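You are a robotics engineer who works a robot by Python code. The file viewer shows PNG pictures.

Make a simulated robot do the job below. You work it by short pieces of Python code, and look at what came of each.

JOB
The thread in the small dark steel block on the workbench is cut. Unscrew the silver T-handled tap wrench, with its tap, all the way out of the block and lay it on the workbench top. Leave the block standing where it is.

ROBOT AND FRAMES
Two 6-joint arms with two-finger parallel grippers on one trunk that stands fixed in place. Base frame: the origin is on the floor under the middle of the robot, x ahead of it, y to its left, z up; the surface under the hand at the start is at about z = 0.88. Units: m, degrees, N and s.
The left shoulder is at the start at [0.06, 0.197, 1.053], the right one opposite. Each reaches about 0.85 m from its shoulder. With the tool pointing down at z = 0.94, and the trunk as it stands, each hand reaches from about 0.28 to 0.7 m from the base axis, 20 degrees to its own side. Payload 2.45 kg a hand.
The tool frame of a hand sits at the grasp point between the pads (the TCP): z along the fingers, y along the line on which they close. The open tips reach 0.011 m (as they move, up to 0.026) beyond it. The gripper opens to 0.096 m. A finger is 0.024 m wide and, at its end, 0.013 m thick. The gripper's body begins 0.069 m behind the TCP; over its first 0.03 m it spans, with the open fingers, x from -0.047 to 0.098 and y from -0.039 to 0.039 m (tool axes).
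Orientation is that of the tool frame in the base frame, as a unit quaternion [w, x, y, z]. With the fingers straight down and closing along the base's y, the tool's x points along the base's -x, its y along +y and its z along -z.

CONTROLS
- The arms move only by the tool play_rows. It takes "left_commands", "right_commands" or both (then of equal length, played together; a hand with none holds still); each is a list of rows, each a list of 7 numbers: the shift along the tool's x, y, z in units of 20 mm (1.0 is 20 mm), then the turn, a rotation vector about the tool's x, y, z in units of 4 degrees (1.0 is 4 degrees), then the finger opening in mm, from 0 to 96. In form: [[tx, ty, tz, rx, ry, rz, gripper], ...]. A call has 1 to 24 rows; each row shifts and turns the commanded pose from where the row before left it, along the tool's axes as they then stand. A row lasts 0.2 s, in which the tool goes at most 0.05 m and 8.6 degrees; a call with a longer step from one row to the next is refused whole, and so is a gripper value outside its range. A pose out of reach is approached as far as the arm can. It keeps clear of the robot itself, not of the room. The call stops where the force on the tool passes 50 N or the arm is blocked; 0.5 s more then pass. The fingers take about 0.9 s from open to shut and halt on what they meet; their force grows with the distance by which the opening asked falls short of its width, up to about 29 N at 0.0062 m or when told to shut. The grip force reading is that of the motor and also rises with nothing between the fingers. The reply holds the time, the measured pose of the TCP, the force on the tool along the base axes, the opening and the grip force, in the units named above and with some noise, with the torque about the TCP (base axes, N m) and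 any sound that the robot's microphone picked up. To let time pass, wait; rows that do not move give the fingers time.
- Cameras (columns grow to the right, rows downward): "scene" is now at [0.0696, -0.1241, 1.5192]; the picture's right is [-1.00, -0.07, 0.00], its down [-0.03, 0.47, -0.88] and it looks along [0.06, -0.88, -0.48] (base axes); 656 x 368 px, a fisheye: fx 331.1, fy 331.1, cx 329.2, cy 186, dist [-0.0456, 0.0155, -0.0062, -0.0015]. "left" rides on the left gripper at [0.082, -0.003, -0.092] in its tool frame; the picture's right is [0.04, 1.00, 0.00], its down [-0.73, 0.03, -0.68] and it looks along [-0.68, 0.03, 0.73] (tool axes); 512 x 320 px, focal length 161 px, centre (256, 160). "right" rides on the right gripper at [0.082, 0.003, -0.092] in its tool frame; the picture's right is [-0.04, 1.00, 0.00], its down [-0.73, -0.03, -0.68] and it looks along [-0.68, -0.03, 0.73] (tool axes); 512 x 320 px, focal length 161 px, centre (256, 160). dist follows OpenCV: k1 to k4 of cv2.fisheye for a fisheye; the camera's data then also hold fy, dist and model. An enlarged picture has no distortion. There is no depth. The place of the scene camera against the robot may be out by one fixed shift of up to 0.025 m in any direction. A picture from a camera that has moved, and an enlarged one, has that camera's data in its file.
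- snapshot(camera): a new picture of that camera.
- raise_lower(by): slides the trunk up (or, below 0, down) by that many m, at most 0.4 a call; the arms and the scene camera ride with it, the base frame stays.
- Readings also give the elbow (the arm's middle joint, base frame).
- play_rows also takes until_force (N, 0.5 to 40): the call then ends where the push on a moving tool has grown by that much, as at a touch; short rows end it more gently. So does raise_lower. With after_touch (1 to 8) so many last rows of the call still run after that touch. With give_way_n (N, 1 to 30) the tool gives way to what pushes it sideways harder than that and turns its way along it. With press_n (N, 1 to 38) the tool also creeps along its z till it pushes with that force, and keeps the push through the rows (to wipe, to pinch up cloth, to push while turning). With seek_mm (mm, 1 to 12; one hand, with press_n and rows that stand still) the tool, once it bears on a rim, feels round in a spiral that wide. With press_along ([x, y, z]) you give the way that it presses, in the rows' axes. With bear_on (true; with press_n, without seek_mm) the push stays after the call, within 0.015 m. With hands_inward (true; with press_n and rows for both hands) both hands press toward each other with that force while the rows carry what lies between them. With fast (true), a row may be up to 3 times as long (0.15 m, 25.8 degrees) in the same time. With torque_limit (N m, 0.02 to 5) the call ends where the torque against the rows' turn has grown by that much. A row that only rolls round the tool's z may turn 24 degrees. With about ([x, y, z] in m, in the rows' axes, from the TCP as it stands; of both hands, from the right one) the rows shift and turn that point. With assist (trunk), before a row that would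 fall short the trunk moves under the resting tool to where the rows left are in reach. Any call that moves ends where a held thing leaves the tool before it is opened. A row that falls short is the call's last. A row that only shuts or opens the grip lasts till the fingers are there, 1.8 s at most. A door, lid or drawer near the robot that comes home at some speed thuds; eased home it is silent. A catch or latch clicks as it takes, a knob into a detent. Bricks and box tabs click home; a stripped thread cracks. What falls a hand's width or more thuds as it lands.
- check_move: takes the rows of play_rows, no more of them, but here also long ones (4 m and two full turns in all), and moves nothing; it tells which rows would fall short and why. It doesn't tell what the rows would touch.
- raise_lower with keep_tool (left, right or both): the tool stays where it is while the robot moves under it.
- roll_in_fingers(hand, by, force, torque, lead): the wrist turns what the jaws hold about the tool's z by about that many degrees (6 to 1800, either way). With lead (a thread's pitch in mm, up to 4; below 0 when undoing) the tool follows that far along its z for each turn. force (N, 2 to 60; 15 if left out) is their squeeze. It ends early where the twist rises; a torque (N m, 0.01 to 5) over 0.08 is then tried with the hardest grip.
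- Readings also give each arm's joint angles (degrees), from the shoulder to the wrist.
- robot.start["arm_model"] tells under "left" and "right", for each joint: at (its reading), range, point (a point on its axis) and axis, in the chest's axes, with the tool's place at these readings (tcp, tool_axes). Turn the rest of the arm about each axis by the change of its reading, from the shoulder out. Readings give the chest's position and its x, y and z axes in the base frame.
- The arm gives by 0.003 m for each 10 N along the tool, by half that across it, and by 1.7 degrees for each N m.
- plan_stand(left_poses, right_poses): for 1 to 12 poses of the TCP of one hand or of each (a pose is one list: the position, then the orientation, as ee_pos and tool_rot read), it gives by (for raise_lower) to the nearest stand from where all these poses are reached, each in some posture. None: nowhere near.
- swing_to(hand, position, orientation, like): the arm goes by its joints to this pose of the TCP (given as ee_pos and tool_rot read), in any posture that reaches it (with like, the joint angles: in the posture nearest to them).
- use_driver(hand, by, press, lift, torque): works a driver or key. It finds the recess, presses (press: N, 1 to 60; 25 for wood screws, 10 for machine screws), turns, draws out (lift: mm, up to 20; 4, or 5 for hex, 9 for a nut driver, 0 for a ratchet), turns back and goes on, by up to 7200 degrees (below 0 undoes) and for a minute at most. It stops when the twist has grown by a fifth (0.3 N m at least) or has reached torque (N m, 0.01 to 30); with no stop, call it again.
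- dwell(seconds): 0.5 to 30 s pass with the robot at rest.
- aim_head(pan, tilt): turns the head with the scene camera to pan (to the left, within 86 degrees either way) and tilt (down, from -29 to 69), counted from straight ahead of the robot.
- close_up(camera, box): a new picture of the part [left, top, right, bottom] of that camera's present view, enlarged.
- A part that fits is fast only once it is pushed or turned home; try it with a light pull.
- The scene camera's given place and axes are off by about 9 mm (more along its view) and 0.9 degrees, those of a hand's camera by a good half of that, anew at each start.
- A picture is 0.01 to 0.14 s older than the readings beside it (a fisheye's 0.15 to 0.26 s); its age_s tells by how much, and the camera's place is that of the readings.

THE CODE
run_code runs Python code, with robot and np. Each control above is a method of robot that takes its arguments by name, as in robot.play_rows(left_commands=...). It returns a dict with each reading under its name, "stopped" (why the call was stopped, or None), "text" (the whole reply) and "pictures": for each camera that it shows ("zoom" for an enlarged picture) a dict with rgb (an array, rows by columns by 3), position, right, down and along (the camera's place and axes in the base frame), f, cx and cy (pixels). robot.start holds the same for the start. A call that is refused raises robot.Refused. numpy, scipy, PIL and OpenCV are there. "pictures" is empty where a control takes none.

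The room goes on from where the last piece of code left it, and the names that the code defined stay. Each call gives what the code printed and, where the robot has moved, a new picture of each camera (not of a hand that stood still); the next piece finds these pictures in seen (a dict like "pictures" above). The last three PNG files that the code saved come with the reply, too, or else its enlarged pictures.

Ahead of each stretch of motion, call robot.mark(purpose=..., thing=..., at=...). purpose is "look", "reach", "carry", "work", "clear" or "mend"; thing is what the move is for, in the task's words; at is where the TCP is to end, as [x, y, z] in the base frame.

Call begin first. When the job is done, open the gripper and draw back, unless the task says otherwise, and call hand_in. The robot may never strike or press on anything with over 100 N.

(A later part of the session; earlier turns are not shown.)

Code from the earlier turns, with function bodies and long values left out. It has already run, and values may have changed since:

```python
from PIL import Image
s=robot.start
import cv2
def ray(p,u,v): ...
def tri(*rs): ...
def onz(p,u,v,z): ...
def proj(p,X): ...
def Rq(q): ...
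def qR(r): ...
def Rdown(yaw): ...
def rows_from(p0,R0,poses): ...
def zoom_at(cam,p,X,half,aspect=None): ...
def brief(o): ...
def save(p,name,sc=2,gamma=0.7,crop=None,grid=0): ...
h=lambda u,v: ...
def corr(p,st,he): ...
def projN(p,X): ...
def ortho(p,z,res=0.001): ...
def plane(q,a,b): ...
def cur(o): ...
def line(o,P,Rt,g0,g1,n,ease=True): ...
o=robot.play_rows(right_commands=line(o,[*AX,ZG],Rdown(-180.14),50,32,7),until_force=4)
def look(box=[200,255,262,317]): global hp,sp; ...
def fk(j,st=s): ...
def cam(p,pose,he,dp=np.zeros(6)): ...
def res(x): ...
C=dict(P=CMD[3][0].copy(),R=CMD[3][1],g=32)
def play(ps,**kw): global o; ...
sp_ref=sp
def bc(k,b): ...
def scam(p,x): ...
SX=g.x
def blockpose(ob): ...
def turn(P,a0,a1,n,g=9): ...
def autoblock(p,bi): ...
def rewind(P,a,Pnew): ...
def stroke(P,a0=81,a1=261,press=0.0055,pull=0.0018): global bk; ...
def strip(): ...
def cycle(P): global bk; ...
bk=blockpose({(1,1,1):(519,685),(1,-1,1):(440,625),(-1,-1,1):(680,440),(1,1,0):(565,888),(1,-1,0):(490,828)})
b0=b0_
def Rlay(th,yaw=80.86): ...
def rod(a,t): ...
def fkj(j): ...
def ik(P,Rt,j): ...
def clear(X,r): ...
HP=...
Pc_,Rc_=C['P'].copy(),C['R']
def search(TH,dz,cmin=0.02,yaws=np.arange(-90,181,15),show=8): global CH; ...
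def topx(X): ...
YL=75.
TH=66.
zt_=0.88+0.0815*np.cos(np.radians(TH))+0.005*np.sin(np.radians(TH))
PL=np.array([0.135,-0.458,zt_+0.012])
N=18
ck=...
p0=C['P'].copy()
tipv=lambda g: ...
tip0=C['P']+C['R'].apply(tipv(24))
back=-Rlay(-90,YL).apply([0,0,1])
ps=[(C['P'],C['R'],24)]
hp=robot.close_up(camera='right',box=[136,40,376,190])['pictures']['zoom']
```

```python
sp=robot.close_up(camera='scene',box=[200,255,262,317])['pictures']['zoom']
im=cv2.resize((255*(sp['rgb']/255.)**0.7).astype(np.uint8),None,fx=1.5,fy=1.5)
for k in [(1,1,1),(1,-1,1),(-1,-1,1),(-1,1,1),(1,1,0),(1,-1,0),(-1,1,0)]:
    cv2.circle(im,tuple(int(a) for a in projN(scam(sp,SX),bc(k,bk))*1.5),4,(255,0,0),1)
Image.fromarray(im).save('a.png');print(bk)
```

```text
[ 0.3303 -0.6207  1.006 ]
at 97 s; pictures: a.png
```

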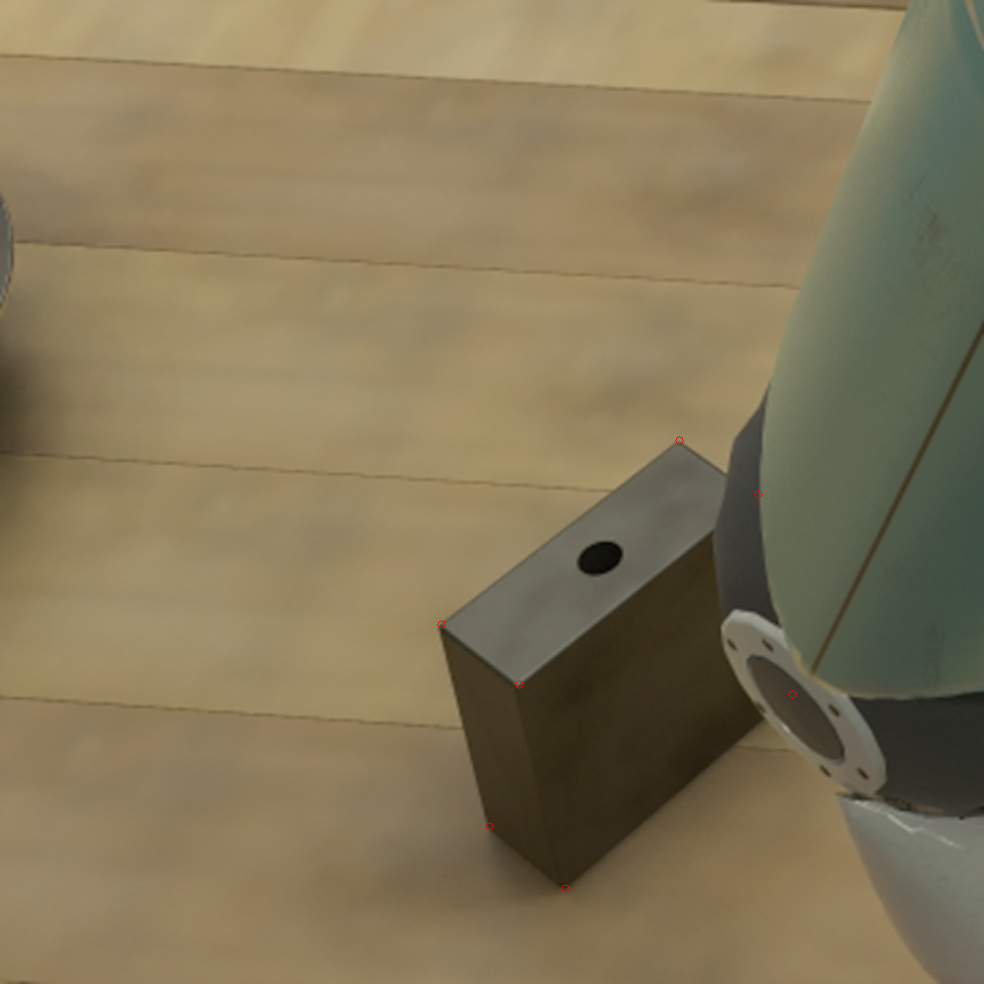

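```python
PB=np.array([0.3308,-0.6205,0.935]);p0=C['P'].copy();YB=57.9
def sm(t): t=min(1,max(0,t));return 0.5-0.5*np.cos(np.pi*t)
N=18;ps=[]
for i in range(1,N+1):
    t=i/N;u=sm((t-0.08)/0.7)
    z=p0[2]+(1.0-p0[2])*sm(t/0.38)+(PB[2]-1.0)*sm((t-0.64)/0.36)
    ps.append((np.r_[p0[:2]+(PB-p0)[:2]*u,z],Rlay(-22*(1-u),YL+(YB-YL)*u),44+6*u))
ck=robot.check_move(right_commands=rows_from(C['P'],C['R'],ps+[(PB,Rdown(0),0)]))['text'];print(ck)
print([(round(float(np.linalg.norm(P[:2]-PB[:2])),3),round(float(P[2]),3)) for P,_,_ in ps])
if 'every row' in ck:
    robot.mark(purpose='mend',thing='steel block',at=list(map(float,PB)))
    play(ps);look(box=[200,262,262,324])
```

```text
every row is in reach
[(0.273, 0.923), (0.271, 0.935), (0.262, 0.951), (0.246, 0.97), (0.222, 0.986), (0.194, 0.997), (0.161, 1.0), (0.127, 1.0), (0.094, 1.0), (0.063, 1.0), (0.037, 1.0), (0.017, 0.999), (0.005, 0.992), (0.0, 0.979), (0.0, 0.964), (0.0, 0.949), (0.0, 0.939), (0.0, 0.935)]
t 101.0 pos [ 0.3312 -0.6212  0.9337] yaw/tilt [57.74  0.26 -0.01] F [-0.3, -0.1, 0.8] T [-0.01, 0.02, 0.01] open 0.0503 gf 0.2 j7 -105.1 stop None
   cmd [ 0.3308 -0.6205  0.935 ] fk [ 0.3304 -0.621   0.9357] []
at 101 s; pictures: scene, right, a.png, b.png
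```

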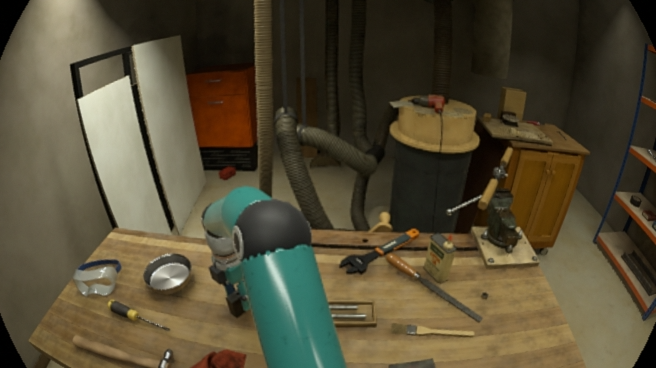

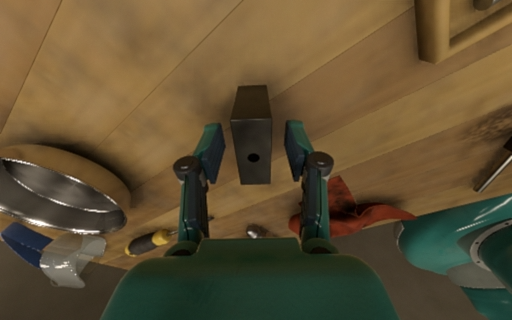

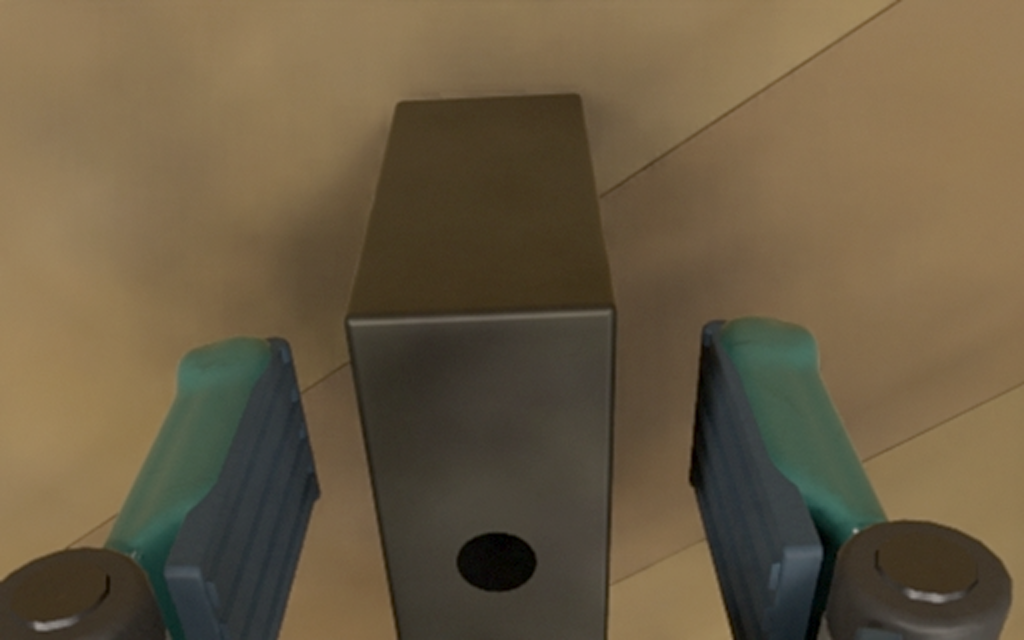

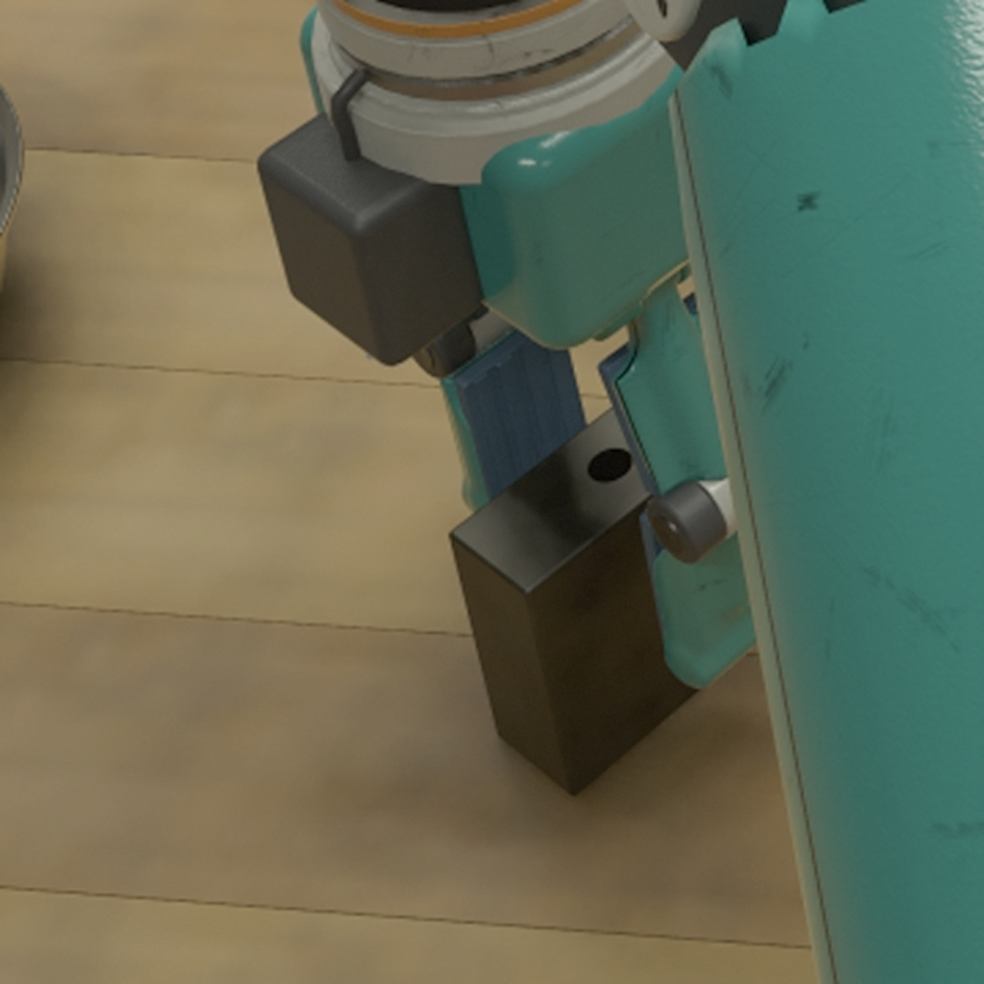

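```python
Pq=PB+C['R'].apply([0,-0.0007,0]);PE=np.array([0.3305,-0.6196,0.935])
robot.mark(purpose='mend',thing='steel block',at=list(map(float,PE)))
ps=[(Pq,C['R'],32),(Pq,C['R'],14)]
for i in range(1,10):
    t=i/9;u=0.5*t+0.5*sm(t)
    ps.append((Pq+(PE-Pq)*u+[0,0,0.0015*np.sin(np.pi*t)],Rdown(YB*(1-u)),14))
play(ps);look(box=[200,262,262,324])
```

```text
t 104.2 pos [ 0.3293 -0.6198  0.933 ] yaw/tilt [-0.23  0.   -0.  ] F [0.2, 0.8, 0.4] T [0.03, 0.14, -0.02] open 0.0252 gf 29.3 j7 -47.2 stop None
   cmd [ 0.3305 -0.6196  0.935 ] fk [ 0.33   -0.6204  0.9353] []
at 104 s; pictures: scene, right, a.png, b.png
```

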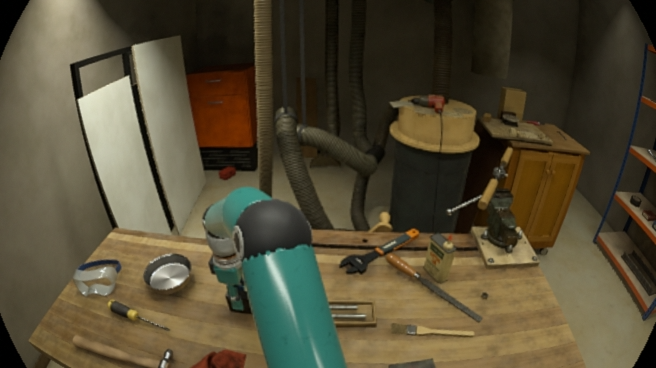

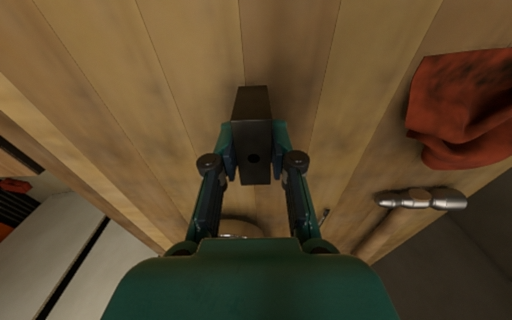

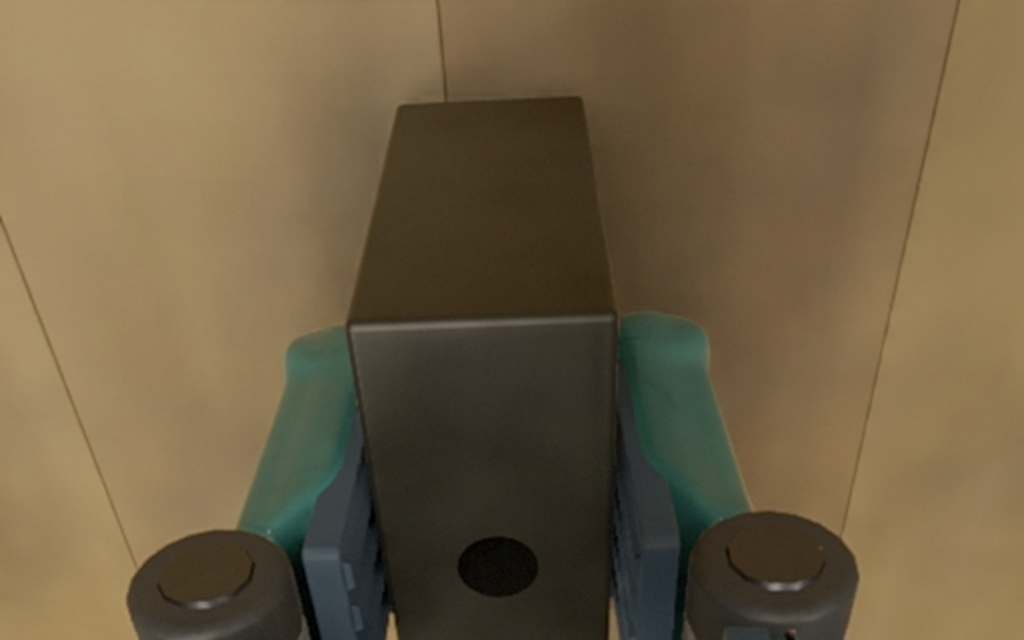

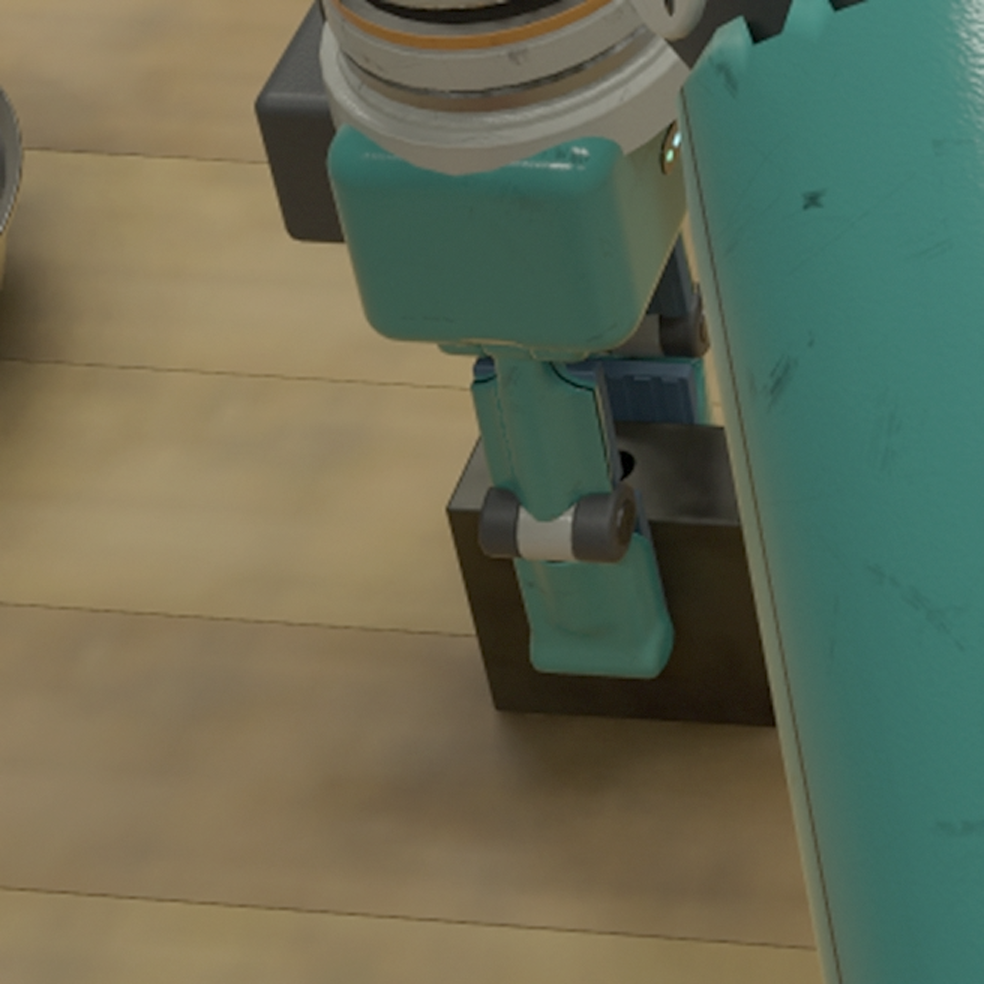

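```python
PF=np.array([0.34,-0.57,1.10]);p0=C['P'].copy()
robot.mark(purpose='clear',thing='steel block',at=list(map(float,PF)))
ps=[(p0,C['R'],50)]
for i in range(1,10):
    t=i/9;ps.append((p0+(PF-p0)*[sm((t-0.4)/0.6),sm((t-0.4)/0.6),sm(t)],C['R'],min(96,50+60*t)))
play(ps)
sp=robot.close_up(camera='scene',box=[200,255,262,317])['pictures']['zoom'];autoblock(sp_ref,b0);autoblock(sp,b0);save(sp,'b.png',sc=1.2)
now=robot.snapshot(camera='scene')['pictures']['scene']
Image.fromarray(cv2.resize(np.vstack([s['pictures']['scene']['rgb'][200:],now['rgb'][200:]]),None,fx=2,fy=2,interpolation=cv2.INTER_CUBIC)).save('a.png')
print(o['text'])
```

```text
t 107.0 pos [ 0.3406 -0.5695  1.0978] yaw/tilt [-0.34 -0.11 -0.34] F [0.0, 0.7, -0.5] T [0.03, -0.01, 0.04] open 0.0955 gf 0.0 j7 -41.7 stop None
   cmd [ 0.34 -0.57  1.1 ] fk [ 0.3403 -0.5698  1.0998] []
block [ 0.33   -0.6195] yaw 0.2 score 2.05
block [ 0.3296 -0.62  ] yaw -0.0 score 1.91
time: 107.0
left_ee_pos: [0.464, -0.0502, 1.1425]
left_tool_rot: [0.0, 0.0, 1.0, 0.0]
left_ft_force: [0.9, 0.2, -0.2]
left_torque: [-0.05, 0.01, 0.01]
left_opening: 0.0959
left_grip_force: 0.0
left_joint angles: [-40.0, 39.9, 0.0, 62.2, -15.1, 91.1, 41.5]
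left_elbow: [0.2453, 0.1311, 1.3264]
right_ee_pos: [0.3406, -0.5695, 1.0978]
right_tool_rot: [0.001, 0.003, 1.0, -0.003]
right_ft_force: [0.0, 0.7, -0.5]
right_torque: [0.03, -0.01, 0.04]
right_opening: 0.0955
right_grip_force: 0.0
right_joint angles: [42.7, 10.9, 0.0, 74.7, -14.9, 80.6, -41.7]
right_elbow: [0.1314, -0.37, 1.3324]
right joints allow a turn about the tool's z of: [210.0, -130.0]
trunk travel left (down, up): [-0.528, 0.062]
chest position: [0.0014, 0.0003, 1.0519]
chest axes: [[1.0, 0.0, -0.0006], [0.0, 1.0, 0.0], [0.0006, 0.0, 1.0]]
head pan, tilt: [-85.9, 28.4]
at 107 s; pictures: scene, right, b.png, a.png
```

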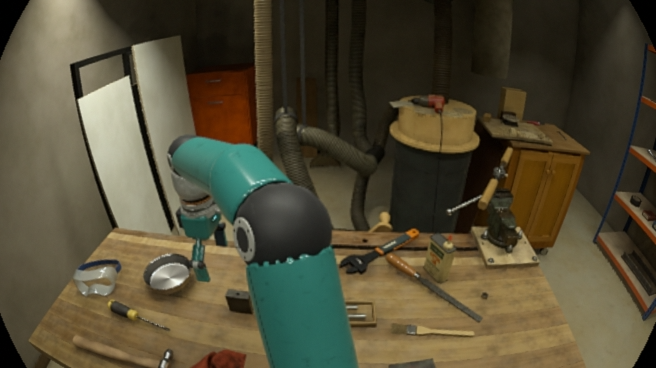

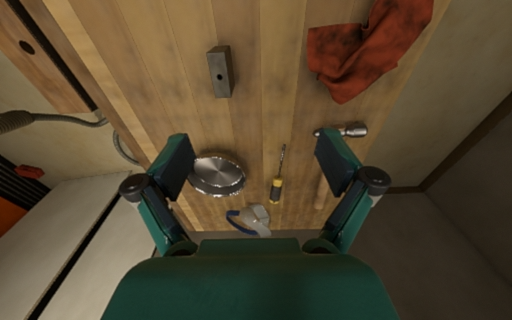

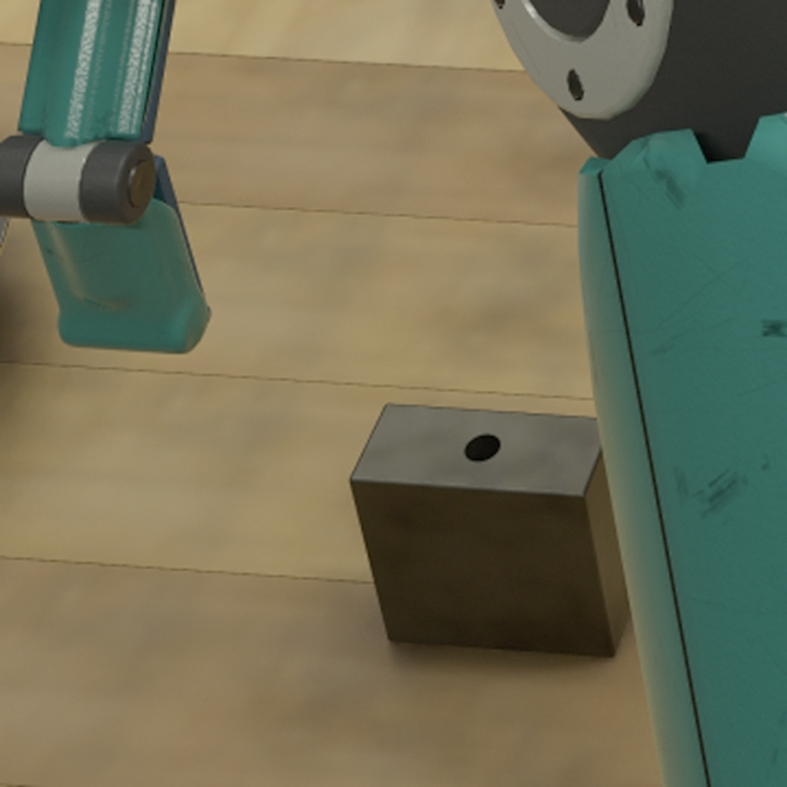

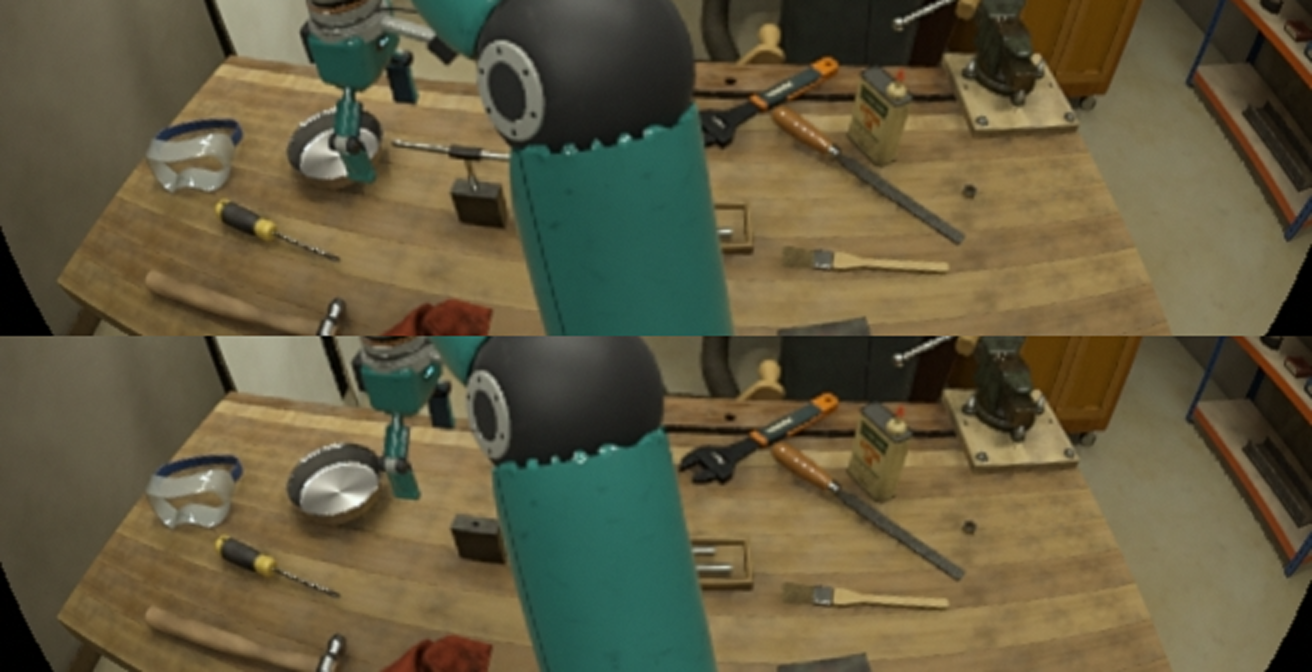

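Request:
hand_in()

```text
Handed in.
```

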